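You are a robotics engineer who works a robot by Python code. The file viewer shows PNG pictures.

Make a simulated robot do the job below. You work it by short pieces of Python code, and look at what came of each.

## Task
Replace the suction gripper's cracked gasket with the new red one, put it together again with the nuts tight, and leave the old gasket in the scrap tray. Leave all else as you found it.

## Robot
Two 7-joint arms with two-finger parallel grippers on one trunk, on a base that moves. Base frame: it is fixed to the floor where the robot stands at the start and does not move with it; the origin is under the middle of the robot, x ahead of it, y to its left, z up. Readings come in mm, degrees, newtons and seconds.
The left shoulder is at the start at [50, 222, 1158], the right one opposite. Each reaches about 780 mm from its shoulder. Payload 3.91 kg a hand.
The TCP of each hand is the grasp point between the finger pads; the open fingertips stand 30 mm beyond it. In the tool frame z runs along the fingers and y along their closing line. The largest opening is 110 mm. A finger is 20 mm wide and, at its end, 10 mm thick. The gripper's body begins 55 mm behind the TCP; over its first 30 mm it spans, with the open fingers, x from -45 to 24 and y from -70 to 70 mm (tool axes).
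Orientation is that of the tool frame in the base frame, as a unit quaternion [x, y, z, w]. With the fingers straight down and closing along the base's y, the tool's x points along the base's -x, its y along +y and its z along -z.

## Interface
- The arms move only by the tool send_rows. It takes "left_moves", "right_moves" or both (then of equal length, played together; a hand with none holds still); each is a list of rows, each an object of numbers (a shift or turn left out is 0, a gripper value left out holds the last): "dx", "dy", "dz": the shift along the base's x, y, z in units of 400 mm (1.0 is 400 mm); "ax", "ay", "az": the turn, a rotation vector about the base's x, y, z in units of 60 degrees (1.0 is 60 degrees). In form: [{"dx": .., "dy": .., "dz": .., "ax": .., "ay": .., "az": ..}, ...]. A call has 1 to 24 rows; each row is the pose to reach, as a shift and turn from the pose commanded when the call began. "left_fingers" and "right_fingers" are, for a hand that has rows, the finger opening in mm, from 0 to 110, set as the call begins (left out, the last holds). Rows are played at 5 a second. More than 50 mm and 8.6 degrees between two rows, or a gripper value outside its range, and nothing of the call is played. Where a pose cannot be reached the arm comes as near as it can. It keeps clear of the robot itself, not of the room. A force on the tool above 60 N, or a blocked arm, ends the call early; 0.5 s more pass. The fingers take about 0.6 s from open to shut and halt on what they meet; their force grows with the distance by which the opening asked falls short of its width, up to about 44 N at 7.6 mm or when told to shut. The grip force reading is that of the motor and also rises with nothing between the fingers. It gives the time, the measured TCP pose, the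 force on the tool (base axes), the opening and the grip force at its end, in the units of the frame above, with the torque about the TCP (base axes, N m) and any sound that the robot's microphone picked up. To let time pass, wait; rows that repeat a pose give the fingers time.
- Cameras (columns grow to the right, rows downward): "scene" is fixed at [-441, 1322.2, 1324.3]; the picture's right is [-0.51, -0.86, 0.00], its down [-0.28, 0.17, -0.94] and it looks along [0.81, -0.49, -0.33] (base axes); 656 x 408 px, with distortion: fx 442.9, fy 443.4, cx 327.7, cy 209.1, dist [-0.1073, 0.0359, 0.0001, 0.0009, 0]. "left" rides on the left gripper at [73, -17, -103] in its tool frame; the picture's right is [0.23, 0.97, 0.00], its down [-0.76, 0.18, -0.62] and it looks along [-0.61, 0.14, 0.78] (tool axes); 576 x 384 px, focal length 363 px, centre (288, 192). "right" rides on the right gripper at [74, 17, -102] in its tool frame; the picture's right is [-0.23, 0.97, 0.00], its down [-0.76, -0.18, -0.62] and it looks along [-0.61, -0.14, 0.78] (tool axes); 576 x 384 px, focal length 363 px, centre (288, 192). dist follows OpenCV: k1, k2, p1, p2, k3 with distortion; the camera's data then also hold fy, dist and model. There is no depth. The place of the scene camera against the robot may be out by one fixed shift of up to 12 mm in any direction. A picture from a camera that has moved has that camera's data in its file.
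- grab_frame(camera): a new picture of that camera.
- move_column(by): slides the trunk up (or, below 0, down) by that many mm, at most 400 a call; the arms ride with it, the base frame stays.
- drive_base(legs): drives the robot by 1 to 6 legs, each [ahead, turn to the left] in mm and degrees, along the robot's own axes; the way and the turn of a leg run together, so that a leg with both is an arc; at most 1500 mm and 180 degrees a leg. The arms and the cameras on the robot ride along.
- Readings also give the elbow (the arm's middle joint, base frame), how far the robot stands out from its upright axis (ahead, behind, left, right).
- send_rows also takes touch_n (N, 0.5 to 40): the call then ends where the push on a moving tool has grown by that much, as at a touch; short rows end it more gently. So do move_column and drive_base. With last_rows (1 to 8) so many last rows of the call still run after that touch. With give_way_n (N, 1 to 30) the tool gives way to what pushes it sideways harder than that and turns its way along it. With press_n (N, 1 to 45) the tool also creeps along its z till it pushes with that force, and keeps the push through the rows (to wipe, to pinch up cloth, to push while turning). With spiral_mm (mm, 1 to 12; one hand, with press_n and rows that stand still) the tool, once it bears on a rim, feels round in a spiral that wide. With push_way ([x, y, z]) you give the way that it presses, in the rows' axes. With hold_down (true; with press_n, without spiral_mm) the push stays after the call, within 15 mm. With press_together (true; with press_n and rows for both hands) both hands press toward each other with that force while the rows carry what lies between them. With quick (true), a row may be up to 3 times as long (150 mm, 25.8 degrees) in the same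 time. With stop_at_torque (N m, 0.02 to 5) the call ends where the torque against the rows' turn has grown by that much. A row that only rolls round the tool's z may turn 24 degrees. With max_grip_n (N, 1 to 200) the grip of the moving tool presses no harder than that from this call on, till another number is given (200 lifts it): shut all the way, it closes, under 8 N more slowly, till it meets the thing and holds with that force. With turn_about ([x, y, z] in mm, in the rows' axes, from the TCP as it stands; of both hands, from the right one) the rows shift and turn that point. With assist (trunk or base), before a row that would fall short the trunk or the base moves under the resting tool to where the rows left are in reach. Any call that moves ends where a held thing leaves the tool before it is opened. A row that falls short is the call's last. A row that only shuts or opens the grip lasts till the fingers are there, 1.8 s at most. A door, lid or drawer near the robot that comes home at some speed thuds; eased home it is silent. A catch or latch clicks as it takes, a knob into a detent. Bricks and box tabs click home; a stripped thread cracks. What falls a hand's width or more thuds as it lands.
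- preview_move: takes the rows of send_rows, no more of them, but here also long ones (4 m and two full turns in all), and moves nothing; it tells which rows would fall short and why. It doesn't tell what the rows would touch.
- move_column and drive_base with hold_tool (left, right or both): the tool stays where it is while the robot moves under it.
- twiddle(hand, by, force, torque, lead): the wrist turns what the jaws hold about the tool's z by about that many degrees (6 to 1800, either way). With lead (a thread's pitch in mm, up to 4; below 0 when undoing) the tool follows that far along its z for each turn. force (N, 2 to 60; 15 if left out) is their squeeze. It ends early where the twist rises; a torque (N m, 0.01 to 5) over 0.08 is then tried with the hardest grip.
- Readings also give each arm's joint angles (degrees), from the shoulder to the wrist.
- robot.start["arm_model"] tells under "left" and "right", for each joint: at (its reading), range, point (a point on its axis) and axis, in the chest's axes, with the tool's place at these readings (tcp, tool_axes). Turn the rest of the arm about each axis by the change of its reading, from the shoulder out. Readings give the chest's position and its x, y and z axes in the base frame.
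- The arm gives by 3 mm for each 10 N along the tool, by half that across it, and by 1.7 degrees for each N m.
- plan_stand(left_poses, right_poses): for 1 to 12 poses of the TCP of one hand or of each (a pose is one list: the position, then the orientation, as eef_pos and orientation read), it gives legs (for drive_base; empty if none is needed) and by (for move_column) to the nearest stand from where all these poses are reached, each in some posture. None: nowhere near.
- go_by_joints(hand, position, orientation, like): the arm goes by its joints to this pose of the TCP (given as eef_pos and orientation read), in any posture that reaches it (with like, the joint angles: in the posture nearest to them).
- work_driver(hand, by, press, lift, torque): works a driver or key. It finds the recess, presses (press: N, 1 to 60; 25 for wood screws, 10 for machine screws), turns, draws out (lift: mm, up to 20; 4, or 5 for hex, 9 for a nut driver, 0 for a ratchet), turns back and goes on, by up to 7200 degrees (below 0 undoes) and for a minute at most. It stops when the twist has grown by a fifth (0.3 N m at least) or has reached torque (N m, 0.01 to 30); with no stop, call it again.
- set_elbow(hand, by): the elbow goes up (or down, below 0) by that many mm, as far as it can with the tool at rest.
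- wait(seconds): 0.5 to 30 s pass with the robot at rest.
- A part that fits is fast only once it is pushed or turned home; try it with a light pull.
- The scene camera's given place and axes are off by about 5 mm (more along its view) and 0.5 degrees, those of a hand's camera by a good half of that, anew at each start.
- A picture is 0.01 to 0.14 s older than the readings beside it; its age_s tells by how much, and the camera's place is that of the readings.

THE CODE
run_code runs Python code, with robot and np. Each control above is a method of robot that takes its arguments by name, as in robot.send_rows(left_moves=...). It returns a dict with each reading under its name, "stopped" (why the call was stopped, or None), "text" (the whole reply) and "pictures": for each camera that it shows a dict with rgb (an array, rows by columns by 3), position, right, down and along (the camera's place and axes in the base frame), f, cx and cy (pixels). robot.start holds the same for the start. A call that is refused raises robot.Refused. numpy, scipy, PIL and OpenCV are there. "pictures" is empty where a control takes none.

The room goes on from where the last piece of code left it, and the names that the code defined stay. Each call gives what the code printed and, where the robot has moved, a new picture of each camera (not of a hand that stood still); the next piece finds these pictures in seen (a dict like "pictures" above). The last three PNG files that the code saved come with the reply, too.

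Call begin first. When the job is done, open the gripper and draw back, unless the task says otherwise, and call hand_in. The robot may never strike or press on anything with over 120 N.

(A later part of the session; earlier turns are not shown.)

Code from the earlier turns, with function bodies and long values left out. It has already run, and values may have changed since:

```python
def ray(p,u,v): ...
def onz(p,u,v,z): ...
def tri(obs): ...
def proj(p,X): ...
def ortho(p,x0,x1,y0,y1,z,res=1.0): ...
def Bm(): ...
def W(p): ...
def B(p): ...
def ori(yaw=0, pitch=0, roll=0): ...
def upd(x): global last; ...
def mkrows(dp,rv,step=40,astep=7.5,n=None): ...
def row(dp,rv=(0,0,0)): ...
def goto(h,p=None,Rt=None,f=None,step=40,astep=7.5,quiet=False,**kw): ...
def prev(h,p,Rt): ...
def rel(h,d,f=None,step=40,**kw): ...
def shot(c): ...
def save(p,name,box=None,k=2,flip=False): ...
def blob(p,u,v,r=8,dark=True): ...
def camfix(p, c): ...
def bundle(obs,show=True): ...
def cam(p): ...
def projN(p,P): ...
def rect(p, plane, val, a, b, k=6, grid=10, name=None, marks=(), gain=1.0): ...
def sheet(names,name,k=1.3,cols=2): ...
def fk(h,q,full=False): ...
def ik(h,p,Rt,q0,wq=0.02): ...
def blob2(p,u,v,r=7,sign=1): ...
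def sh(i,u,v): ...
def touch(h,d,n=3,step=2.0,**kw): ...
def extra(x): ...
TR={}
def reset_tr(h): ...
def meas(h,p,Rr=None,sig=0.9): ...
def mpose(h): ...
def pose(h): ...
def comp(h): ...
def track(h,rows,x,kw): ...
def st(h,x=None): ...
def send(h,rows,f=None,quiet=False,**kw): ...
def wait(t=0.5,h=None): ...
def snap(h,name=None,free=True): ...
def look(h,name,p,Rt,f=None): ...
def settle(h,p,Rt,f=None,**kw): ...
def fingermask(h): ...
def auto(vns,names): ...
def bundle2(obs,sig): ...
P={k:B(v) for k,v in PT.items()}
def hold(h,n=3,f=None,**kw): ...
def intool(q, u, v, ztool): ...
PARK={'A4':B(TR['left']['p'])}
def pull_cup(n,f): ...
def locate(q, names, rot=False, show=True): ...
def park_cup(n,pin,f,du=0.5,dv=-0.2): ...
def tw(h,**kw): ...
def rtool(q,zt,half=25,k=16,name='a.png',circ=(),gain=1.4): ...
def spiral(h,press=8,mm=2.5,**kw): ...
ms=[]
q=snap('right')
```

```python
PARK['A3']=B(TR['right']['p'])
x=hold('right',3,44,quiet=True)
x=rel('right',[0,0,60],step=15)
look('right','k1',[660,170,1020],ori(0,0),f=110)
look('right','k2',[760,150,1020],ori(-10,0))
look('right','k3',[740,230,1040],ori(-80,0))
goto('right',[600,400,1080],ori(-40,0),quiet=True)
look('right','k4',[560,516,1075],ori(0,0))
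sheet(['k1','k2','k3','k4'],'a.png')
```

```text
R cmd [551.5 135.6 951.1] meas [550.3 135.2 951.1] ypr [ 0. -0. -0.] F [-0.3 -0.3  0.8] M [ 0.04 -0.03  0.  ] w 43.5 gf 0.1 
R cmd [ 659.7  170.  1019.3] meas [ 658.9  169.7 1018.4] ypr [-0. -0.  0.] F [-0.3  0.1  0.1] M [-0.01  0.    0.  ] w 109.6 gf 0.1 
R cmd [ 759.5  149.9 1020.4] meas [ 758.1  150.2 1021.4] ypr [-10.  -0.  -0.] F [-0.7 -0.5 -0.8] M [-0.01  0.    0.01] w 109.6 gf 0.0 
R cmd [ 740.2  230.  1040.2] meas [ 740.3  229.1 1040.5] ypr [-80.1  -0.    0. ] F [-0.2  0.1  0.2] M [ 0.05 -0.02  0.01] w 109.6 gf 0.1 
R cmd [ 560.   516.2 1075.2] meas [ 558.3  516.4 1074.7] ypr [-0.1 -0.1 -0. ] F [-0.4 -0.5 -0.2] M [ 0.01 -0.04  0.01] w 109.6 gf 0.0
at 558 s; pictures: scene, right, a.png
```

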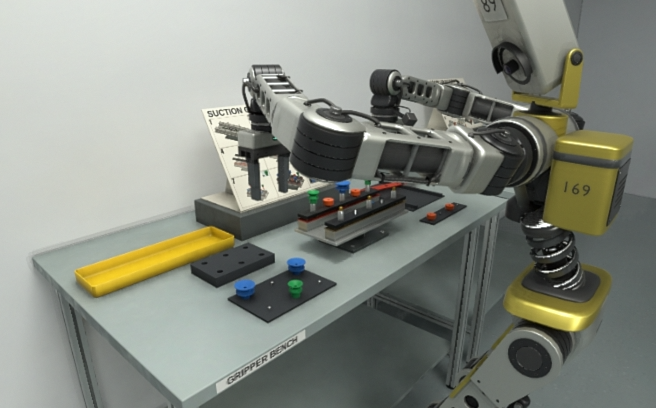

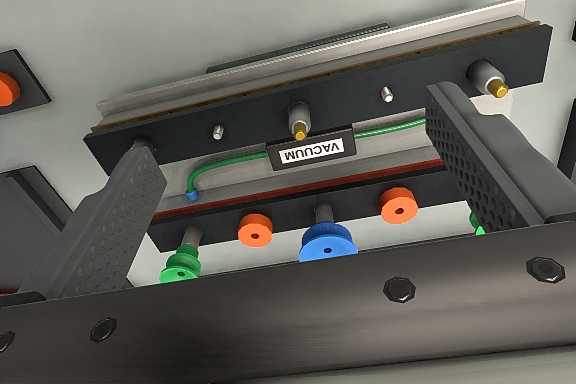

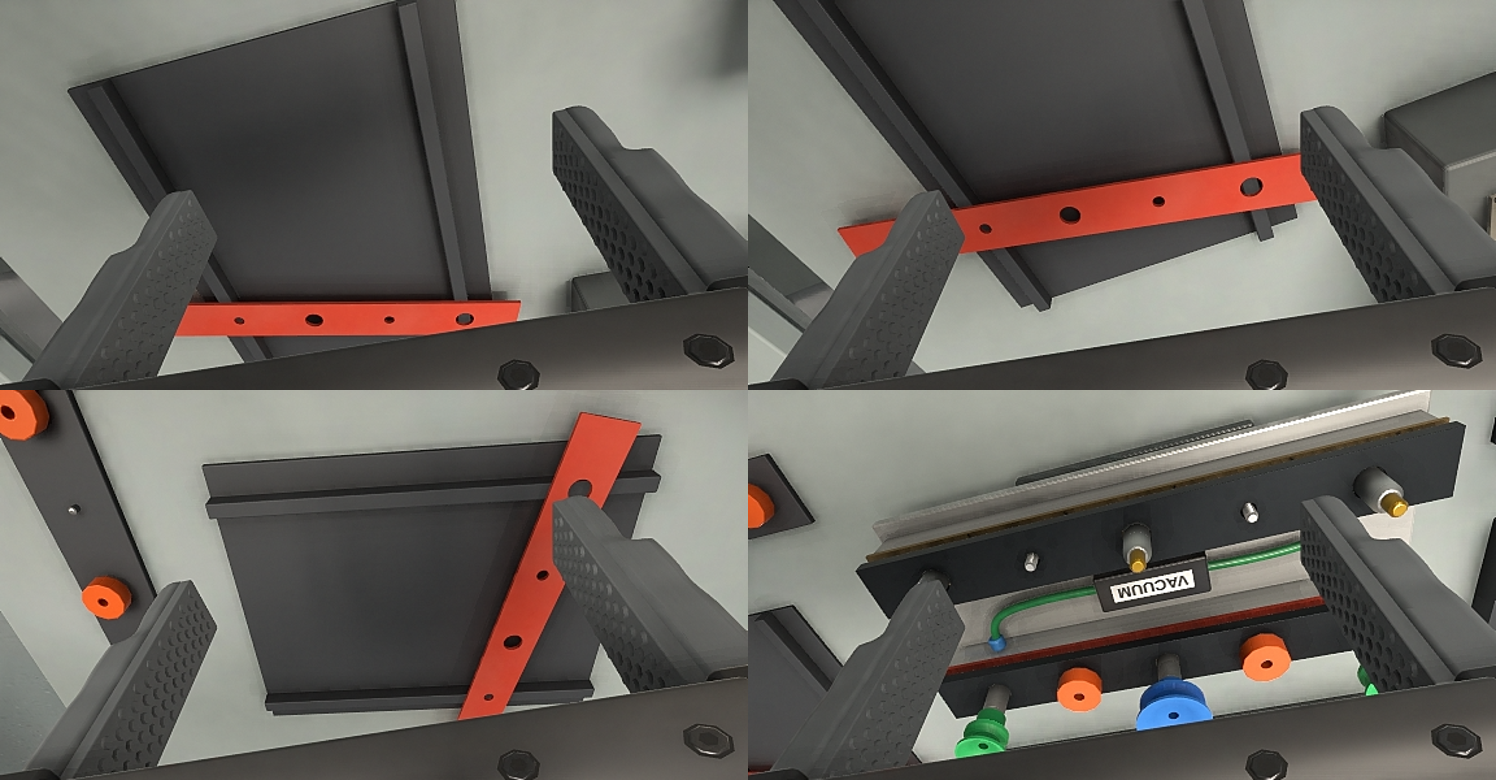

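```python
def T3(l):
    X,e=tri([(cam(a),*b) for a,b in l]);return B(X),e
print('rail near L end',T3([('k1',sh(0,408,8)),('k3',sh(2,209,508))]))
print('rail far L end',T3([('k2',sh(1,1266,240)),('k3',sh(2,659,483))]))
print('rail near R end',T3([('k1',sh(0,96,90)),('k3',sh(2,267,705))]))
print('plate corner',T3([('k1',sh(0,68,89)),('k3',sh(2,274,714))]))
G={}
for n,l in dict(G2=[('k1',sh(0,314,320)),('k2',sh(1,1070,214)),('k3',sh(2,513,642)),('r10',(587/2.7-.5,480/2.7-.5))],G3=[('k1',sh(0,389,320)),('k2',sh(1,1159,201)),('k3',sh(2,542,575)),('r10',(732/2.7-.5,481/2.7-.5))],G1=[('k1',sh(0,239,321)),('k2',sh(1,986,229)),('k3',sh(2,488,697))],G4=[('k1',sh(0,465,319)),('k2',sh(1,1252,187)),('r10',(877/2.7-.5,481/2.7-.5))]).items():
    G[n]=T3(l);print(n,G[n])
rect('k2','z',870,(-20,340),(600,930),k=3.5,grid=20,name='a.png',gain=1.3)
rect('k4','u',595.3,(430,660),(930,1000),k=7,name='b.png',gain=1.3)
```

```text
rail near L end (array([639.1, 193.7, 866.6]), [1.7, 1.7])
rail far L end (array([908.4, 193.4, 863.1]), [0.8, 0.8])
rail near R end (array([639.9,  22.7, 867.7]), [1.4, 1.4])
plate corner (array([638.7,  -1.4, 855. ]), [0.9, 0.9])
G2 (array([834. ,  82.3, 870.6]), [1.1, 0.5, 0.8, 0.6])
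G3 (array([846.3, 138.3, 871.3]), [1.0, 0.2, 1.1, 0.6])
G1 (array([821.1,  27.5, 872.3]), [1.0, 0.3, 1.1])
G4 (array([857. , 193.7, 873.7]), [0.4, 0.2, 0.5])
at 558 s; pictures: a.png, b.png
```

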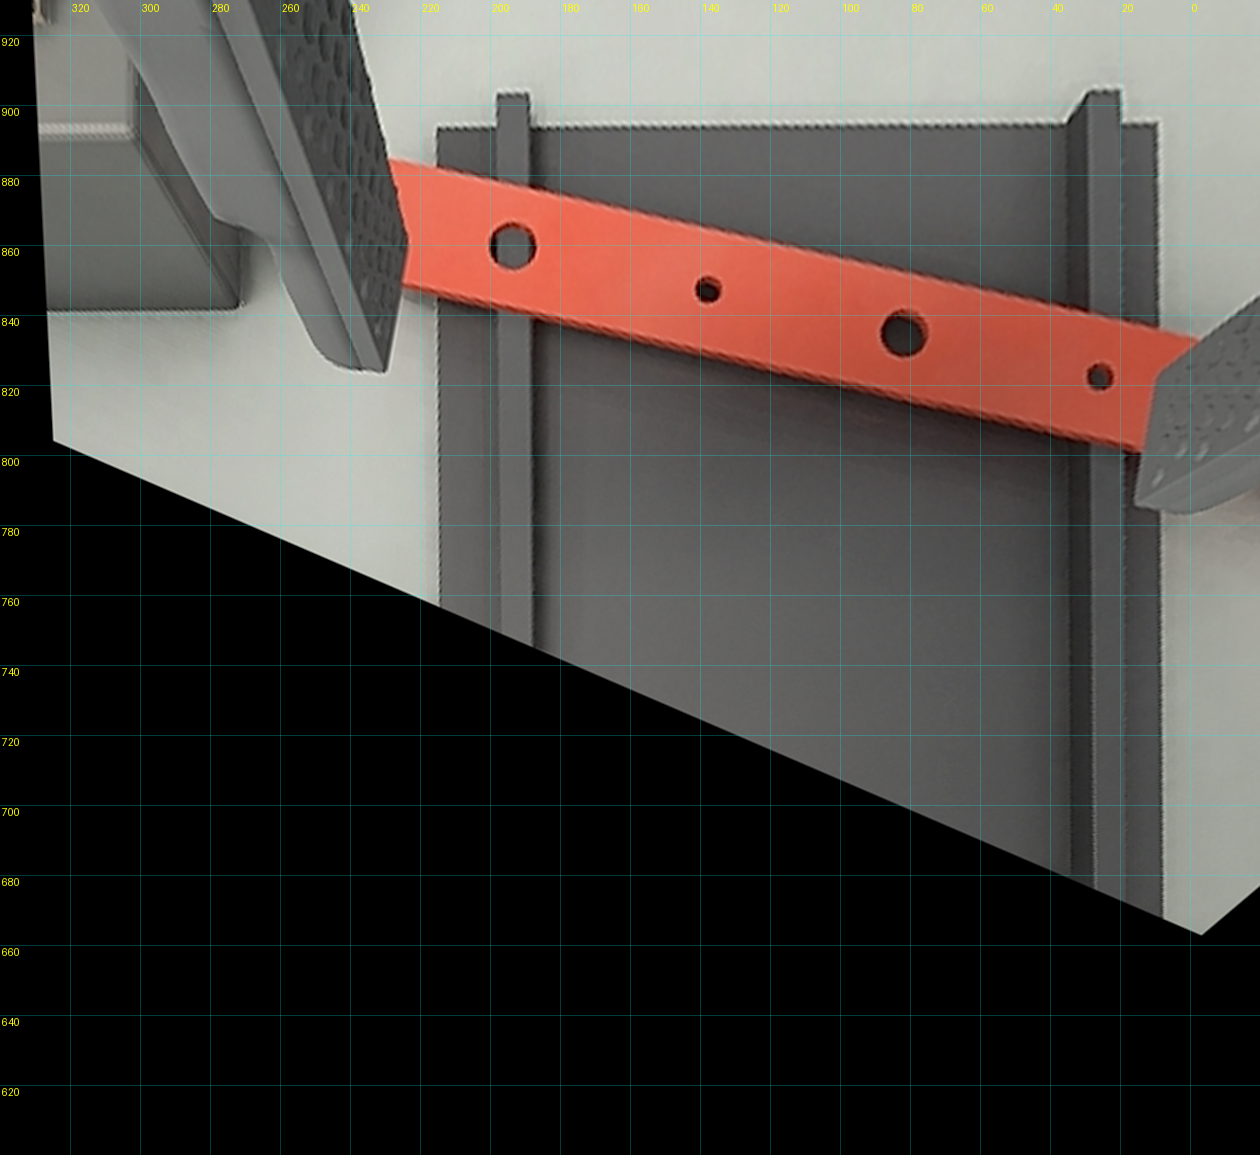

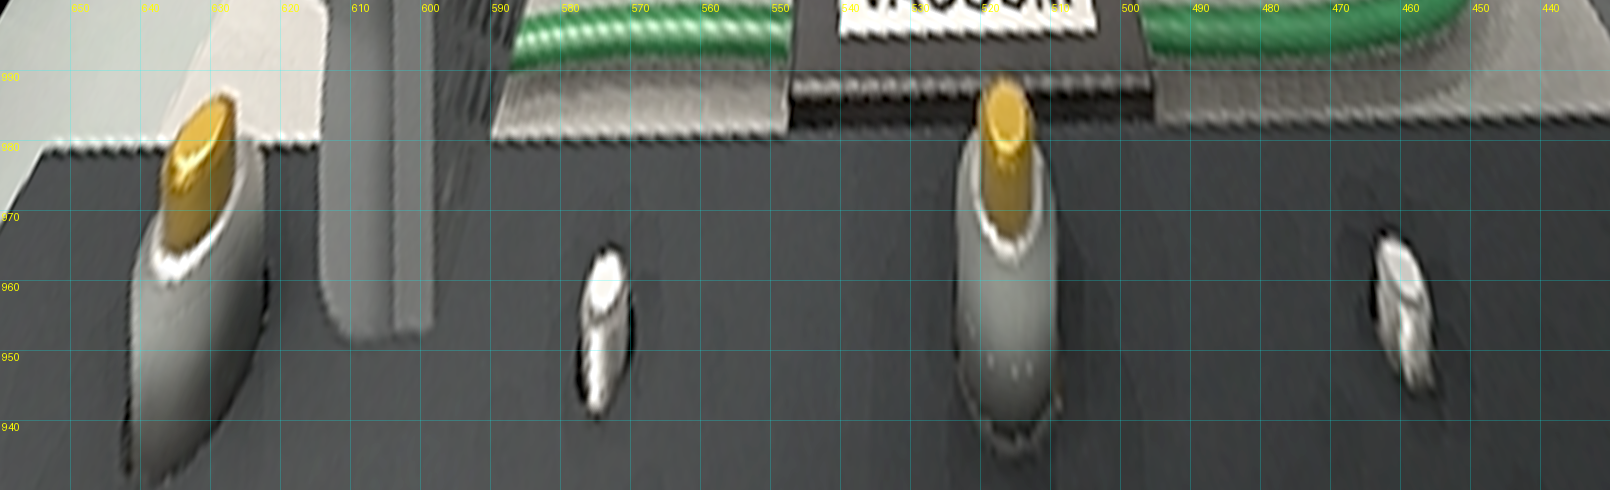

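```python
goto('right',[595.3,516.4,1060],ori(-89.8,0),f=50,quiet=True)
settle('right',[595.3,516.4,1010],ori(-89.8,0))
x=touch('right',[0,0,-40.5],5,4)
q=snap('right','strip0');rtool(q,B(q['tcp'])[2]-950,half=70,k=7,name='a.png')
x=hold('right',5,0,max_grip_n=200)
q=snap('right','strip1');rtool(q,B(q['tcp'])[2]-950,half=70,k=7,name='b.png')
```

```text
R cmd [ 595.1  516.4 1010. ] meas [ 593.8  516.4 1009.8] ypr [-89.8  -0.    0. ] F [ 0.2 -0.7  1.3] M [ 0.01 -0.03  0.  ] w 50.5 gf 0.0 
R cmd [595.  516.5 969.4] meas [594.7 516.9 968.9] ypr [-89.9  -0.    0. ] F [-0.2  0.3  0.4] M [-0.03  0.01  0.01] w 50.5 gf 0.1 
R cmd [595.2 516.4 969.3] meas [594.8 517.  968.9] ypr [-89.9  -0.    0. ] F [-0.3 -0.1 -0.2] M [ 0.   -0.02  0.01] w 33.4 gf 44.1
at 566 s; pictures: scene, right, a.png, b.png
```

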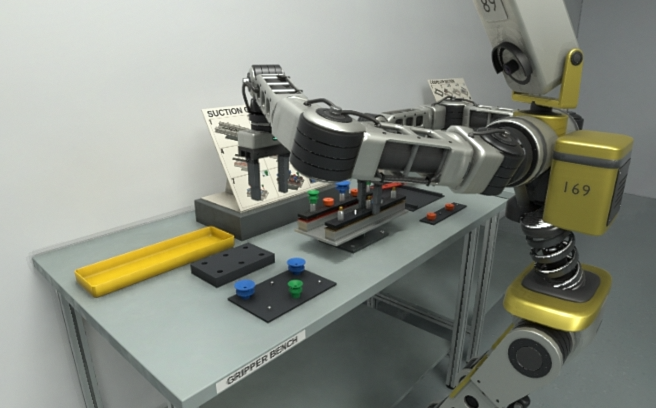

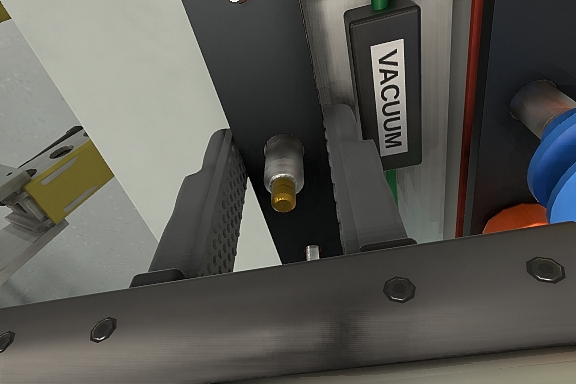

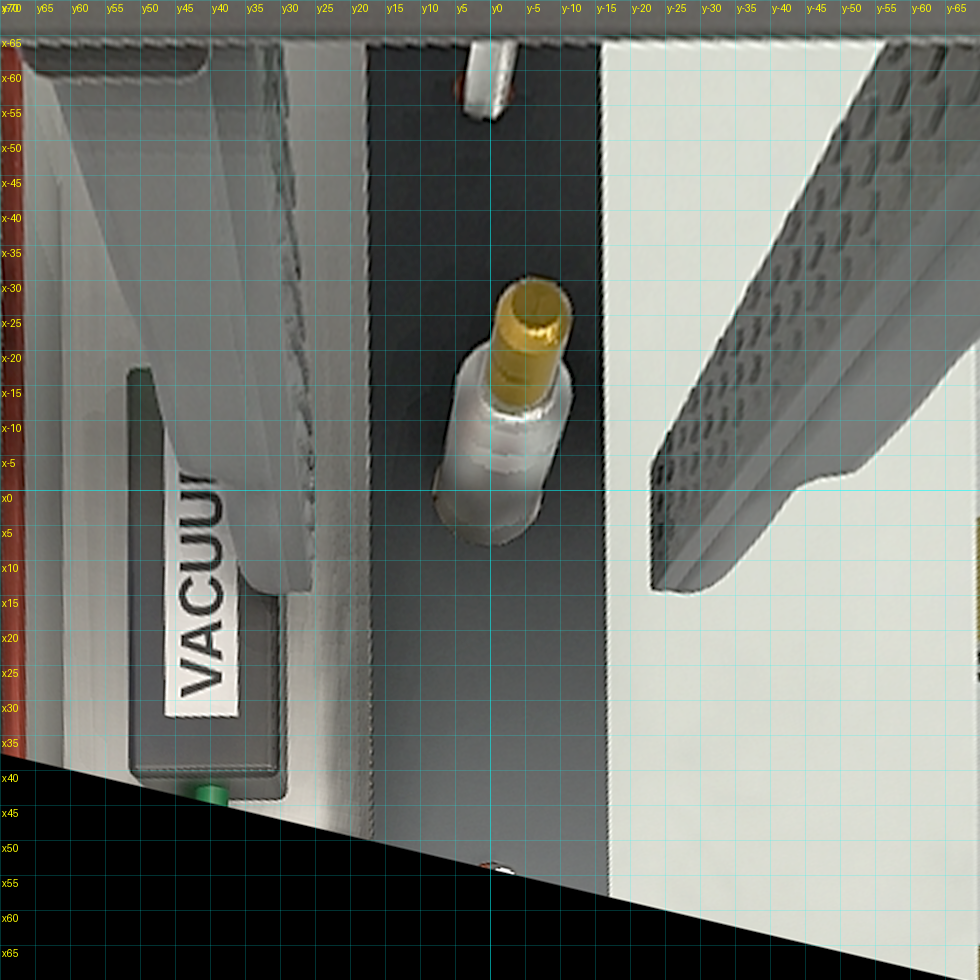

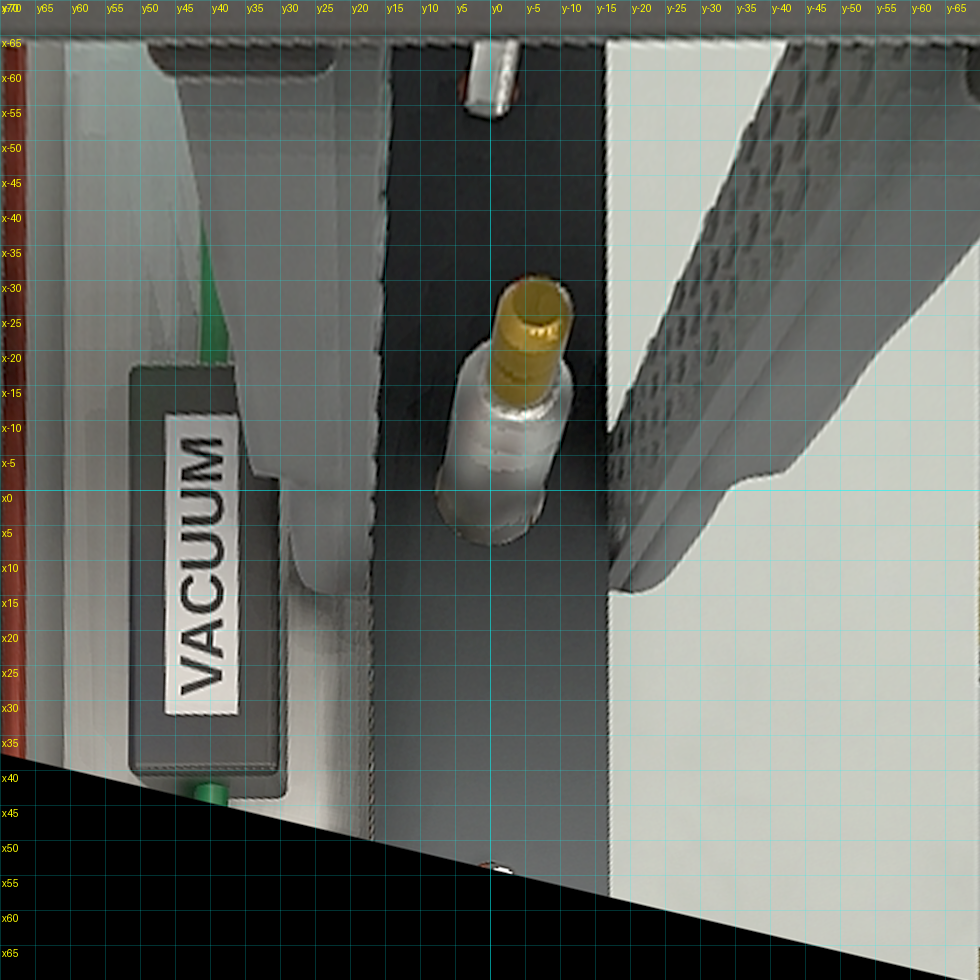

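```python
goto('left',[560,760,1060],ori(-60,20),f=110,quiet=True)
look('left','w0',[530,700,1010],ori(-60,30))
for i in range(4):
    x=touch('right',[0,0,5],8,1.0)
    if x['stopped']: break
ql=snap('left');save(ql,'a.png',box=(0,0,576,290),k=2.5,flip=True)
```

```text
L cmd [ 529.9  700.1 1009.5] meas [ 530.2  700.1 1008.2] ypr [-60.1  30.1   0.1] F [-0.3  0.1 -0.3] M [-0.02  0.01  0.01] w 110.1 gf 0.1 
R cmd [595.4 516.4 974.4] meas [596.2 516.6 974.4] ypr [-89.8  -0.    0. ] F [-0.   0.9 -2. ] M [-0.01  0.01 -0.01] w 33.4 gf 43.9 
R cmd [595.4 516.4 979.4] meas [595.8 515.7 977.8] ypr [-89.8  -0.   -0. ] F [-0.9 -0.5 -2.7] M [0.   0.   0.01] w 33.4 gf 43.9 
R cmd [595.4 516.3 984.4] meas [595.8 515.9 984.2] ypr [-89.8  -0.   -0. ] F [-0.1 -0.5 -2.4] M [ 0.05  0.04 -0.01] w 33.4 gf 44.6 
R cmd [595.4 516.3 989.4] meas [595.5 516.2 989.5] ypr [-89.8  -0.   -0. ] F [-0.2 -0.  -1.7] M [0.02 0.03 0.03] w 33.4 gf 44.1
at 576 s; pictures: scene, right, left, a.png
```

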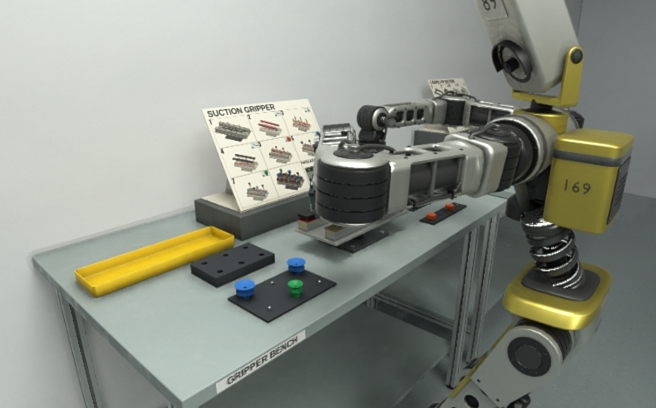

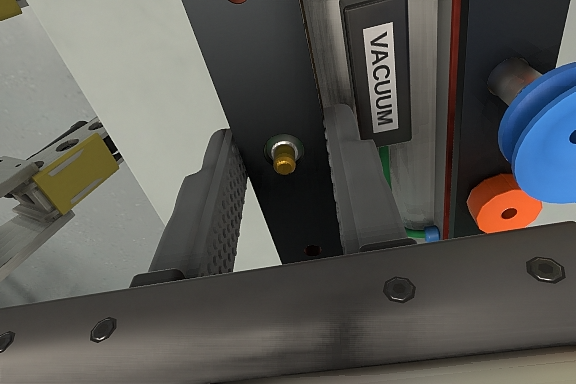

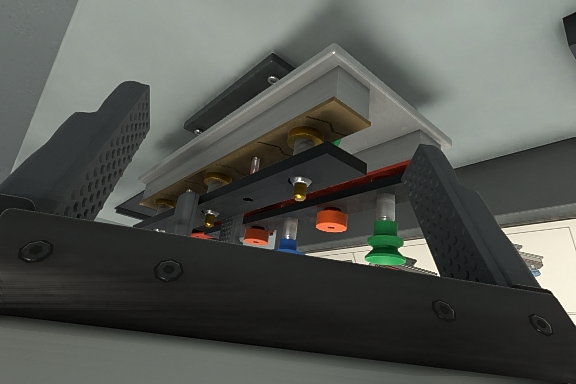

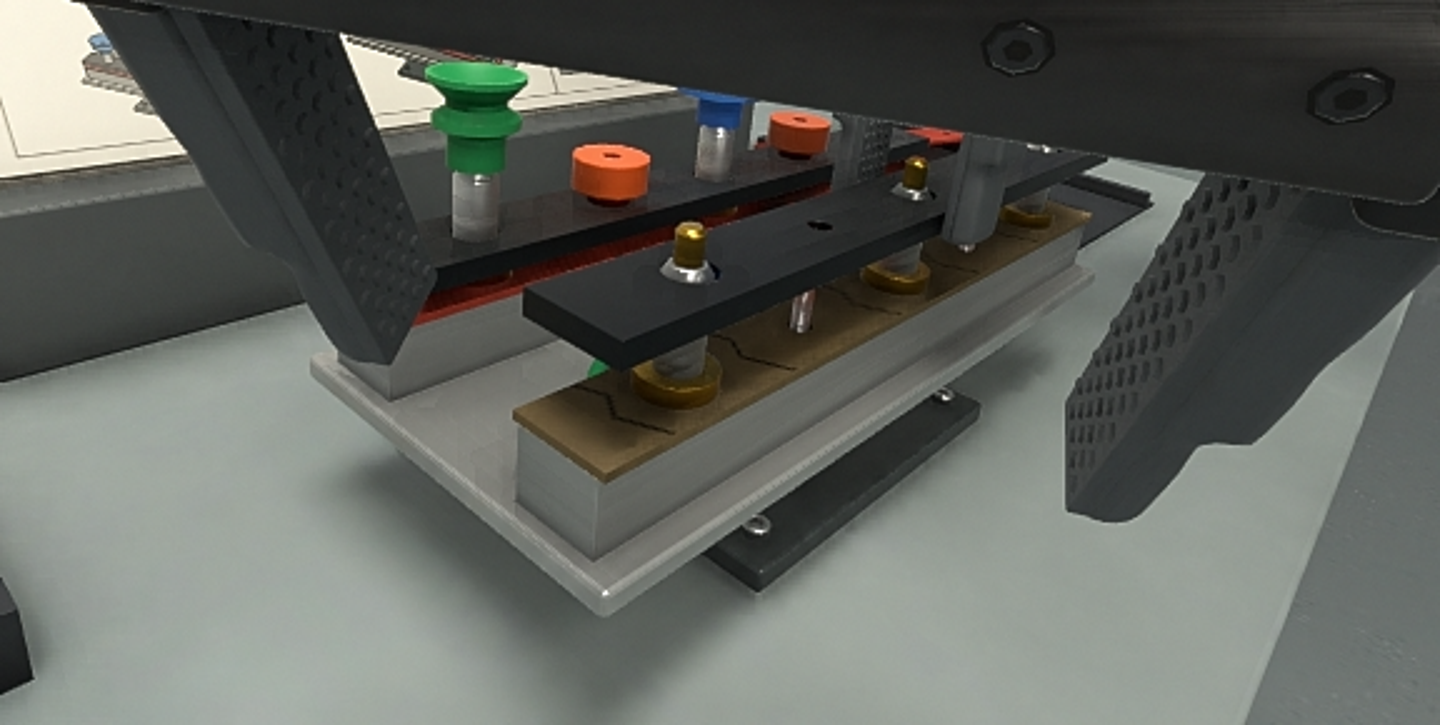

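```python
x=touch('right',[0,0,25],8,2.0)
x=rel('right',[0,0,45],step=15)
q=snap('right','strip2');rtool(q,19.4,half=70,k=7,name='a.png',circ=(7.5,),gain=1.8)
goto('right',[680,108,1060],ori(-90,0),step=30,quiet=True)
settle('right',[680,108,915],ori(-90,0))
x=touch('right',[0,0,-26],4,1.5)
wait(0.6,'right')
```

```text
R cmd [ 595.5  516.2 1014.4] meas [ 595.5  515.1 1013.7] ypr [-89.8  -0.   -0. ] F [ 0.2 -0.7 -1.2] M [-0.03 -0.02  0.  ] w 33.4 gf 43.9 
R cmd [ 595.4  516.2 1059.4] meas [ 594.4  516.3 1059.7] ypr [-89.8  -0.   -0. ] F [-0.1  0.1 -2.4] M [ 0.02 -0.04 -0.02] w 33.4 gf 44.0 
R cmd [680.  107.9 915.1] meas [679.8 107.5 915.2] ypr [-90.   0.   0.] F [ 0.6  0.3 -2.1] M [-0.02 -0.02  0.02] w 33.4 gf 43.9 
R cmd [680.  108.  894.8] meas [680.1 108.1 894.8] ypr [-90.  -0.   0.] F [-0.1  0.4  0.4] M [-0.16  0.09 -0.03] w 33.4 gf 44.2 STOP: stopped in row 17 (right hand): the force on the tool changed by as much as was asked; the commanded pose now 
R cmd [680.  108.  894.8] meas [680.1 108.1 894.8] ypr [-90.  -0.   0.] F [-0.8  0.5 -0.3] M [0.12 0.01 0.02] w 33.4 gf 44.2
at 590 s; pictures: scene, right, a.png
```

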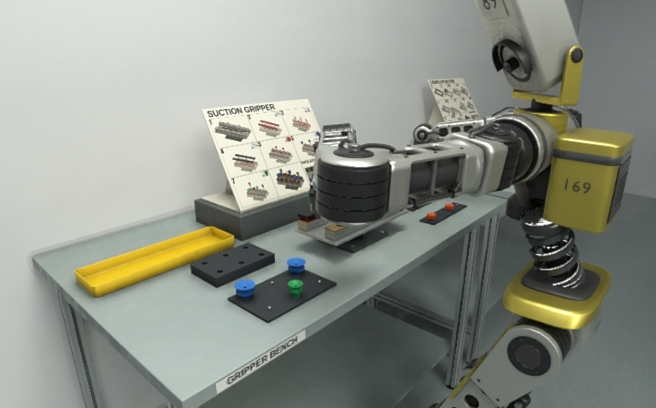

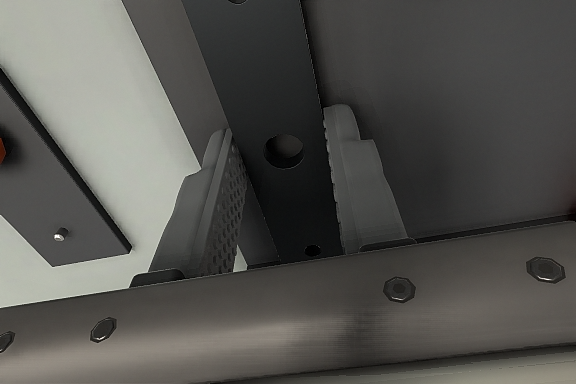

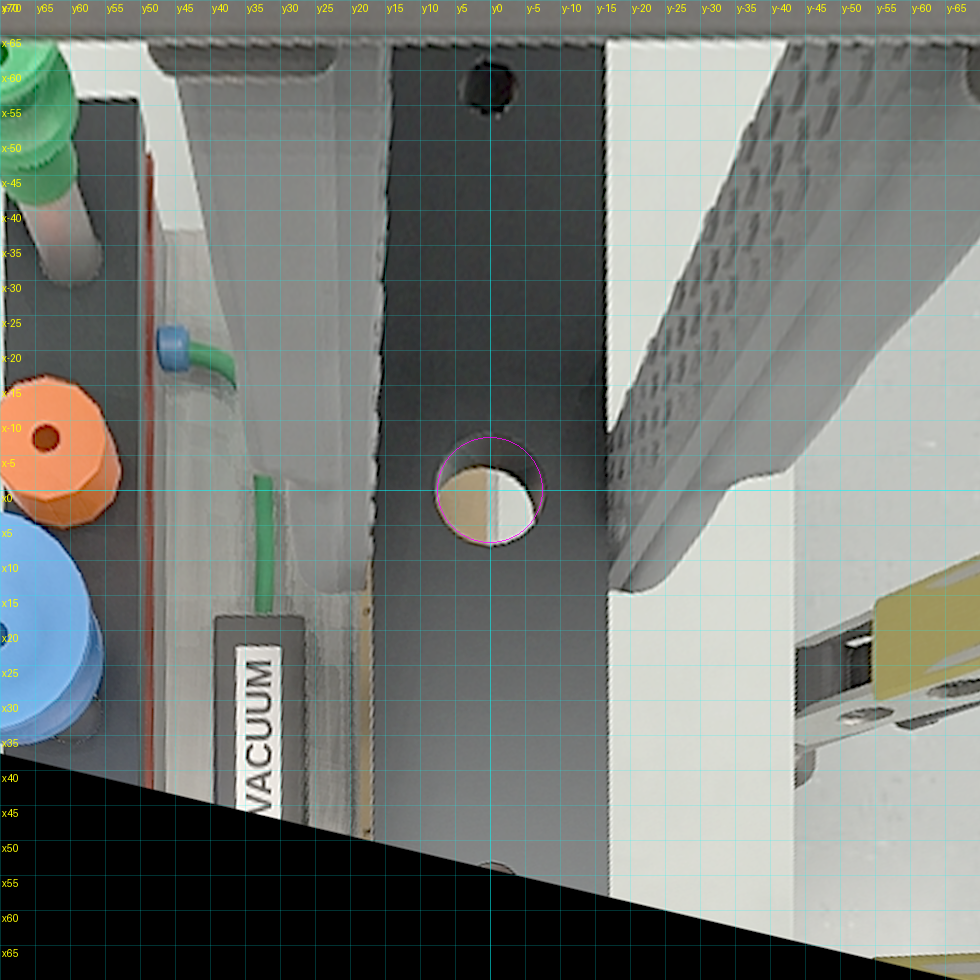

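```python
PARK['strip']=B(TR['right']['p'])
x=hold('right',3,50,quiet=True)
x=rel('right',[0,0,60],step=15)
goto('right',[640,160,1060],ori(-90,0),quiet=True)
q=look('left','w1',[530,700,1010],ori(-60,30))
goto('left',[560,660,1050],ori(-30,10),quiet=True)
q=look('left','w2',[500,590,1000],ori(0,35));rect(q,'u',595,(530,680),(920,1000),k=10,name='a.png',gain=1.3)
goto('left',[560,620,1050],ori(0,0),f=36,quiet=True)
settle('left',[P['A4'][0],P['A4'][1],1020],ori(0,0))
```

```text
R cmd [680.1 107.9 954.7] meas [680.8 107.4 954.7] ypr [-90.   -0.    0.1] F [0.2 0.8 0.4] M [-0.   -0.01  0.  ] w 49.8 gf 0.2 
L cmd [ 530.  700. 1010.] meas [ 529.9  700.3 1007.9] ypr [-60.  30.   0.] F [ 0.3 -0.6  0.7] M [ 0.   -0.02  0.03] w 110.1 gf 0.0 
   >> left hand out of reach, approached as far as the arm can: row 5 (row 5: joint 4 at its end (1 is at the shoulder); short by 18.0 mm and 7.0 degrees)
L cmd [ 520.   612.4 1016.2] meas [ 520.   612.4 1017.4] ypr [-10.9  26.7   1.9] F [-0.5  0.2 -0.3] M [-0.01 -0.01  0.04] w 110.1 gf 0.0 
L cmd [ 594.5  631.8 1020.2] meas [ 593.2  632.3 1021.2] ypr [ 0.  -0.1  0. ] F [ 0.4  0.9 -0.1] M [-0.01 -0.02 -0.05] w 36.0 gf 0.1
at 601 s; pictures: scene, right, left, a.png
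```

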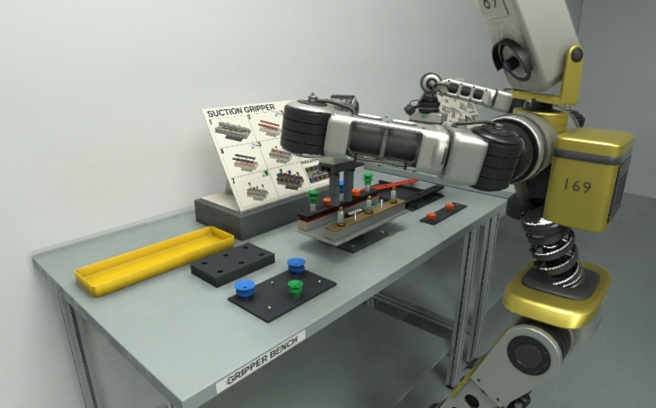

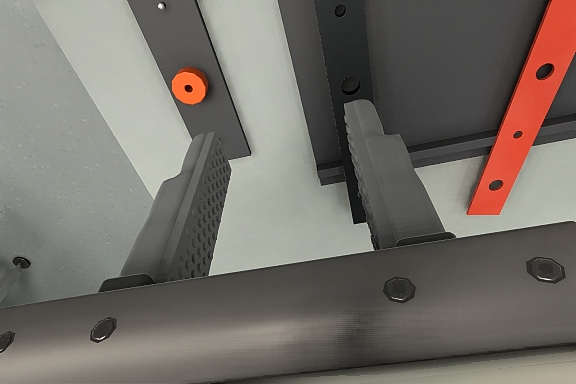

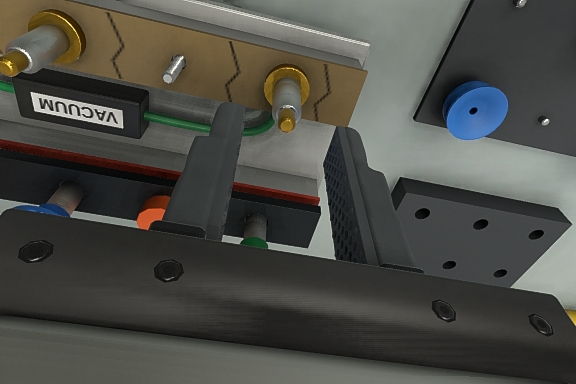

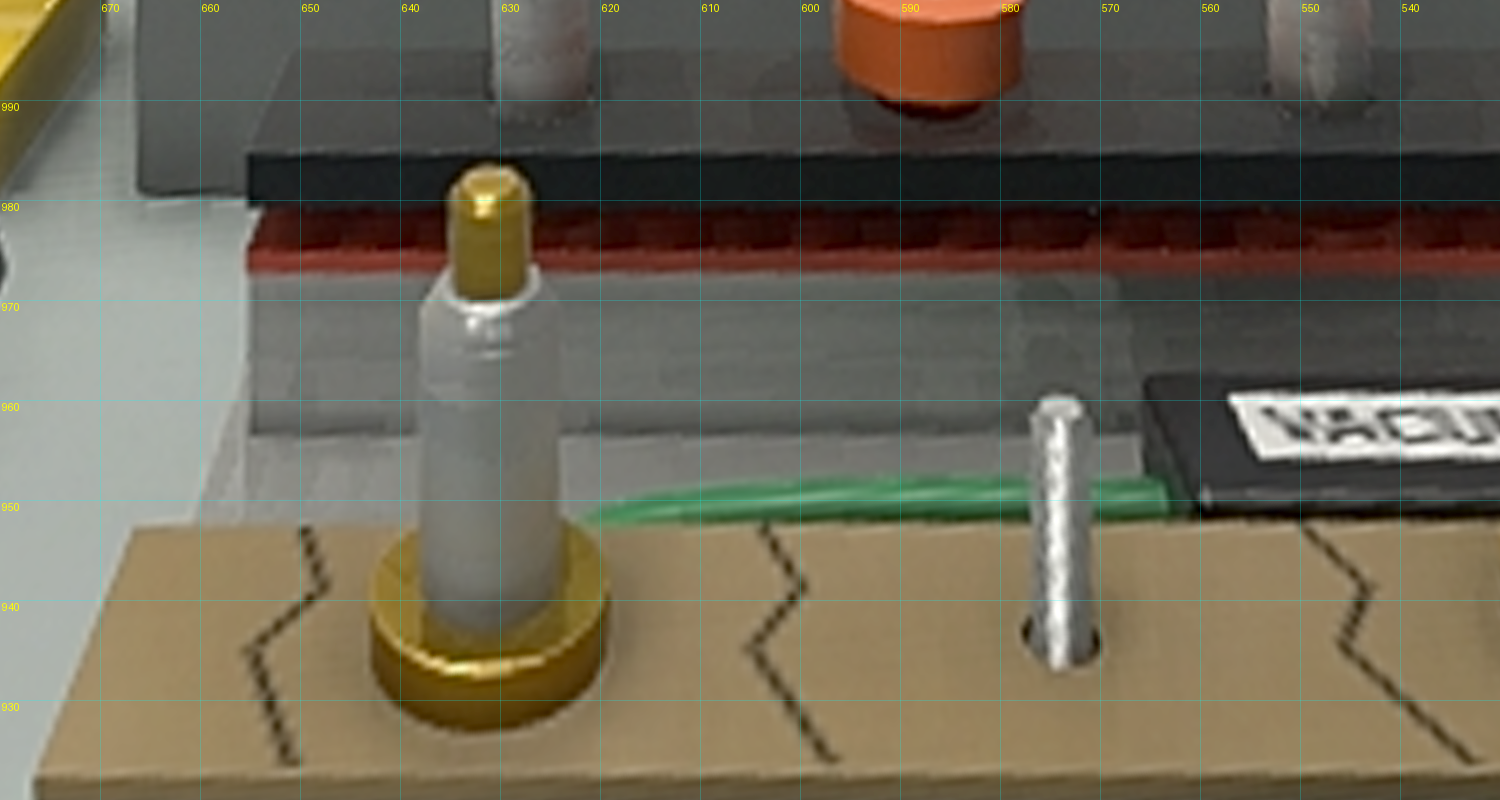

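```python
x=touch('left',[0,0,-44],5,4)
q=snap('left','stemA4_0');rtool(q,B(q['tcp'])[2]-982,circ=(4,),name='a.png')
x=hold('left',5,0,max_grip_n=30)
for i in range(5):
    x=rel('left',[0,0,2])
    if x['left_contact_force'][2]<-25: break
q=snap('left');rtool(q,-6,circ=(4,),name='b.png')
```

```text
L cmd [594.7 631.9 976.1] meas [596.1 632.6 975.6] ypr [ 0.1 -0.1  0. ] F [ 0.3 -0.2 -0.2] M [ 0.02 -0.01  0.01] w 36.0 gf 0.1 
L cmd [594.8 631.9 976.1] meas [596.1 632.4 975.5] ypr [ 0.1 -0.1  0. ] F [-0.1 -0.7  0.5] M [-0.02  0.02 -0.02] w 12.6 gf 26.3 
L cmd [594.9 631.8 978. ] meas [595.7 631.2 977.3] ypr [ 0.1 -0.1  0. ] F [ 0.3 -0.1 -0.9] M [-0.01  0.01 -0.02] w 12.6 gf 25.9 
L cmd [595.  631.9 980. ] meas [595.6 632.2 979.9] ypr [ 0.1 -0.2  0. ] F [-0.5  0.2 -0.2] M [ 0.03 -0.02 -0.01] w 12.6 gf 25.4 
L cmd [595.  632.  981.9] meas [595.1 633.1 981.5] ypr [ 0.1 -0.2  0. ] F [-0.1 -1.  -0.3] M [ 0.01 -0.03  0.  ] w 12.6 gf 26.5 
L cmd [595.1 632.  984.1] meas [595.5 632.  985.3] ypr [ 0.1 -0.2  0. ] F [ 0.3 -0.2  0.1] M [-0.02  0.01 -0.03] w 12.6 gf 25.7 
L cmd [595. 632. 986.] meas [594.6 632.4 985.8] ypr [ 0.1 -0.2  0. ] F [ 0.2 -0.2 -0.4] M [0. 0. 0.] w 12.6 gf 25.7
at 608 s; pictures: scene, left, a.png, b.png
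```

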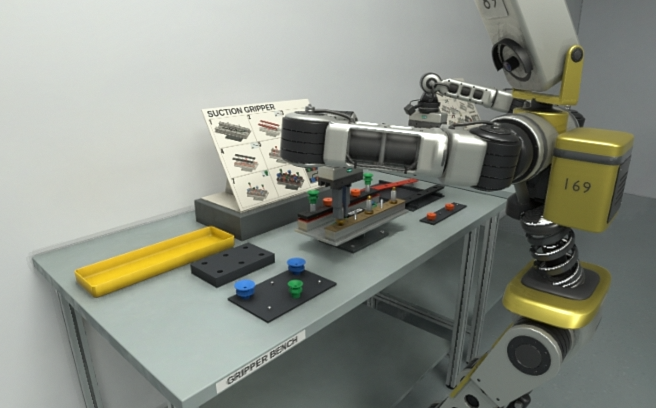

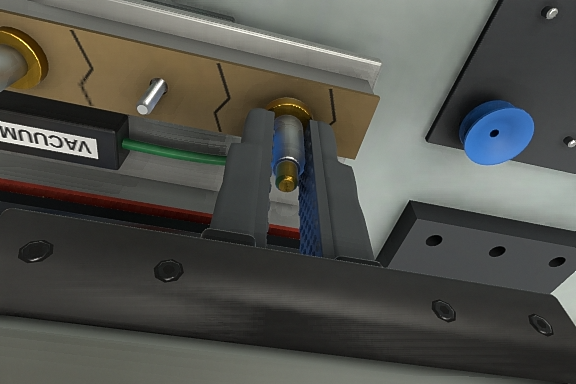

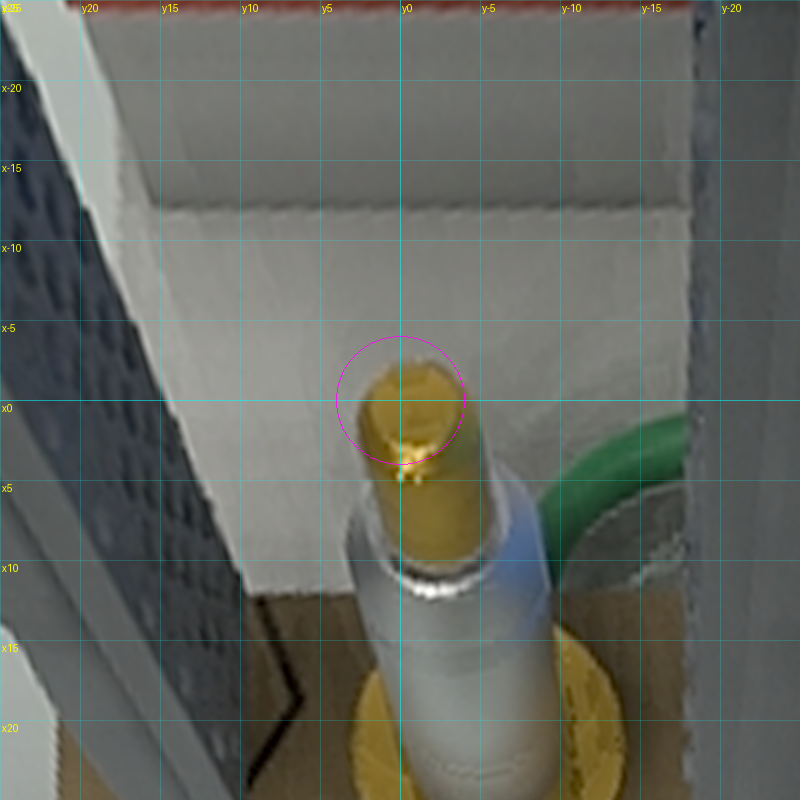

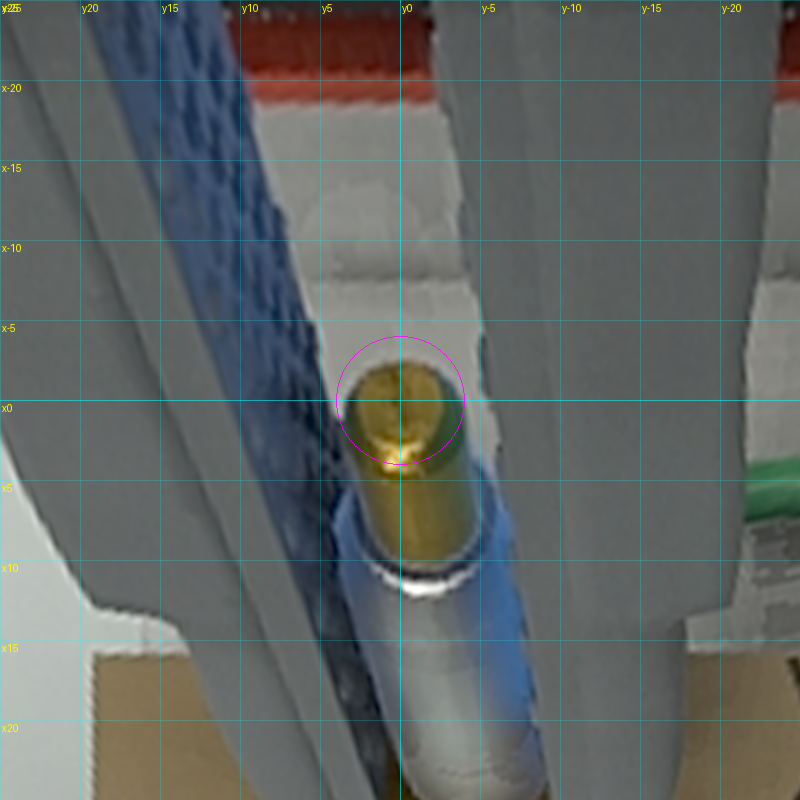

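```python
x=touch('left',[0,0,24],6,2)
x=rel('left',[0,0,60],step=20)
def park_stem(n,hole,du=0.3,dv=0.0,others=()):
    goto('left',[640,780,1070],ori(0,0),quiet=True)
    goto('left',[P[hole][0],P[hole][1],1020],ori(0,0),quiet=True)
    settle('left',[P[hole][0]+du,P[hole][1]+dv,950],ori(0,0))
    q=snap('left');
    if others: locate(q,others)
    x=touch('left',[0,0,-40],4,1.7)
    wait(0.5,'left');q=snap('left')
    if others: locate(q,others)
park_stem('A4','H2',others=['H0','H1','H4'])
save(shot('scene'),'c.png',box=(170,200,290,300),k=8)
```

```text
L cmd [ 595.   632.1 1010.1] meas [ 595.7  631.9 1009.8] ypr [ 0.1 -0.2  0. ] F [-0.2 -0.3 -0.9] M [ 0.01 -0.   -0.02] w 12.6 gf 26.2 
L cmd [ 595.1  632.  1070.1] meas [ 596.6  630.5 1070.2] ypr [ 0.1 -0.2  0. ] F [-0.4  0.1  0.1] M [ 0.02 -0.02  0.01] w 12.6 gf 26.1 
L cmd [710.6 907.4 950. ] meas [711.  908.3 949. ] ypr [ 0. -0. -0.] F [ 0.4  0.5 -0.9] M [ 0.02  0.02 -0.02] w 12.6 gf 26.0 
true tcp [710.  909.2 951.2] shift [-0.6  1.7  1.2] ['H0', 'H1', 'H4'] [ 0.  -0.1  0.1 -0.  -0.1  0.2]
L cmd [710.6 907.3 930.6] meas [710.  905.4 930.3] ypr [-0. -0. -0.] F [-2.2 -0.6 -1. ] M [-0.04  0.14 -0.03] w 12.6 gf 25.7 STOP: stopped in row 13 (left hand): the force on the tool changed by as much as was asked; the commanded pose now l
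L cmd [710.6 907.3 930.6] meas [710.  905.4 930.5] ypr [-0. -0. -0.] F [-0.9 -0.6 -0.9] M [-0.02  0.12 -0.01] w 12.6 gf 26.2 
true tcp [711.  906.8 932.6] shift [ 0.4 -0.3  0.5] ['H0', 'H1', 'H4'] [ 0.2  0.1  0.1 -0.3 -0.4  0.4]
at 620 s; pictures: scene, left, c.png
```

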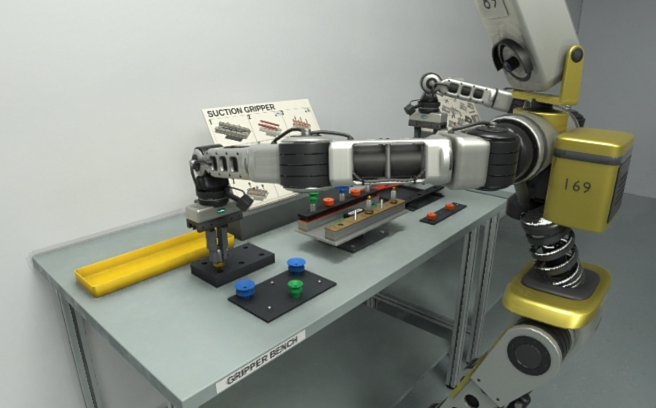

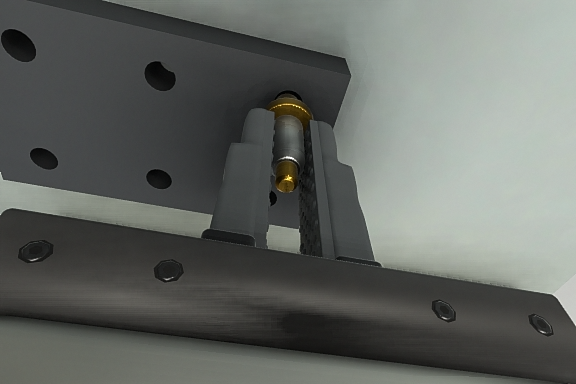

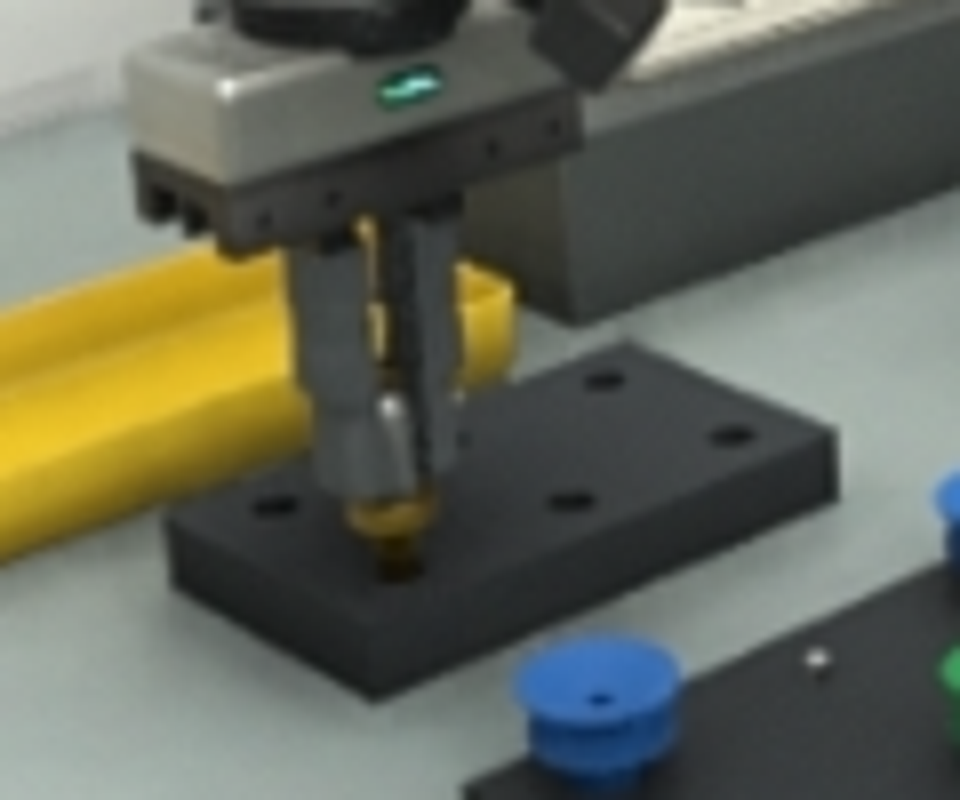

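```python
x=rel('left',[-0.7,0,0]);wait(0.5,'left')
x=touch('left',[0,0,-20],5,1.5)
wait(0.5,'left')
```

```text
L cmd [709.8 907.1 932.1] meas [710.  905.4 930.5] ypr [-0.  0. -0.] F [-1.9  0.1 -1.1] M [-0.05  0.17 -0.01] w 12.6 gf 26.0 
L cmd [709.8 907.1 932.1] meas [710.  905.4 930.5] ypr [-0.  0. -0.] F [-2.8 -0.6 -0.7] M [-0.05  0.14  0.01] w 12.6 gf 26.3 
L cmd [709.8 907.  916.1] meas [709.4 906.1 916.1] ypr [-0.  0. -0.] F [-0.6 -1.   0.4] M [-0.03  0.04  0.01] w 12.6 gf 26.0 STOP: stopped in row 14 (left hand): the force on the tool changed by as much as was asked; the commanded pose now l
L cmd [709.8 907.  916.1] meas [709.4 906.2 916.1] ypr [-0.  0. -0.] F [-0.3 -0.4 -0.1] M [-0.02  0.01  0.  ] w 12.6 gf 26.6
at 625 s; pictures: scene, left
```

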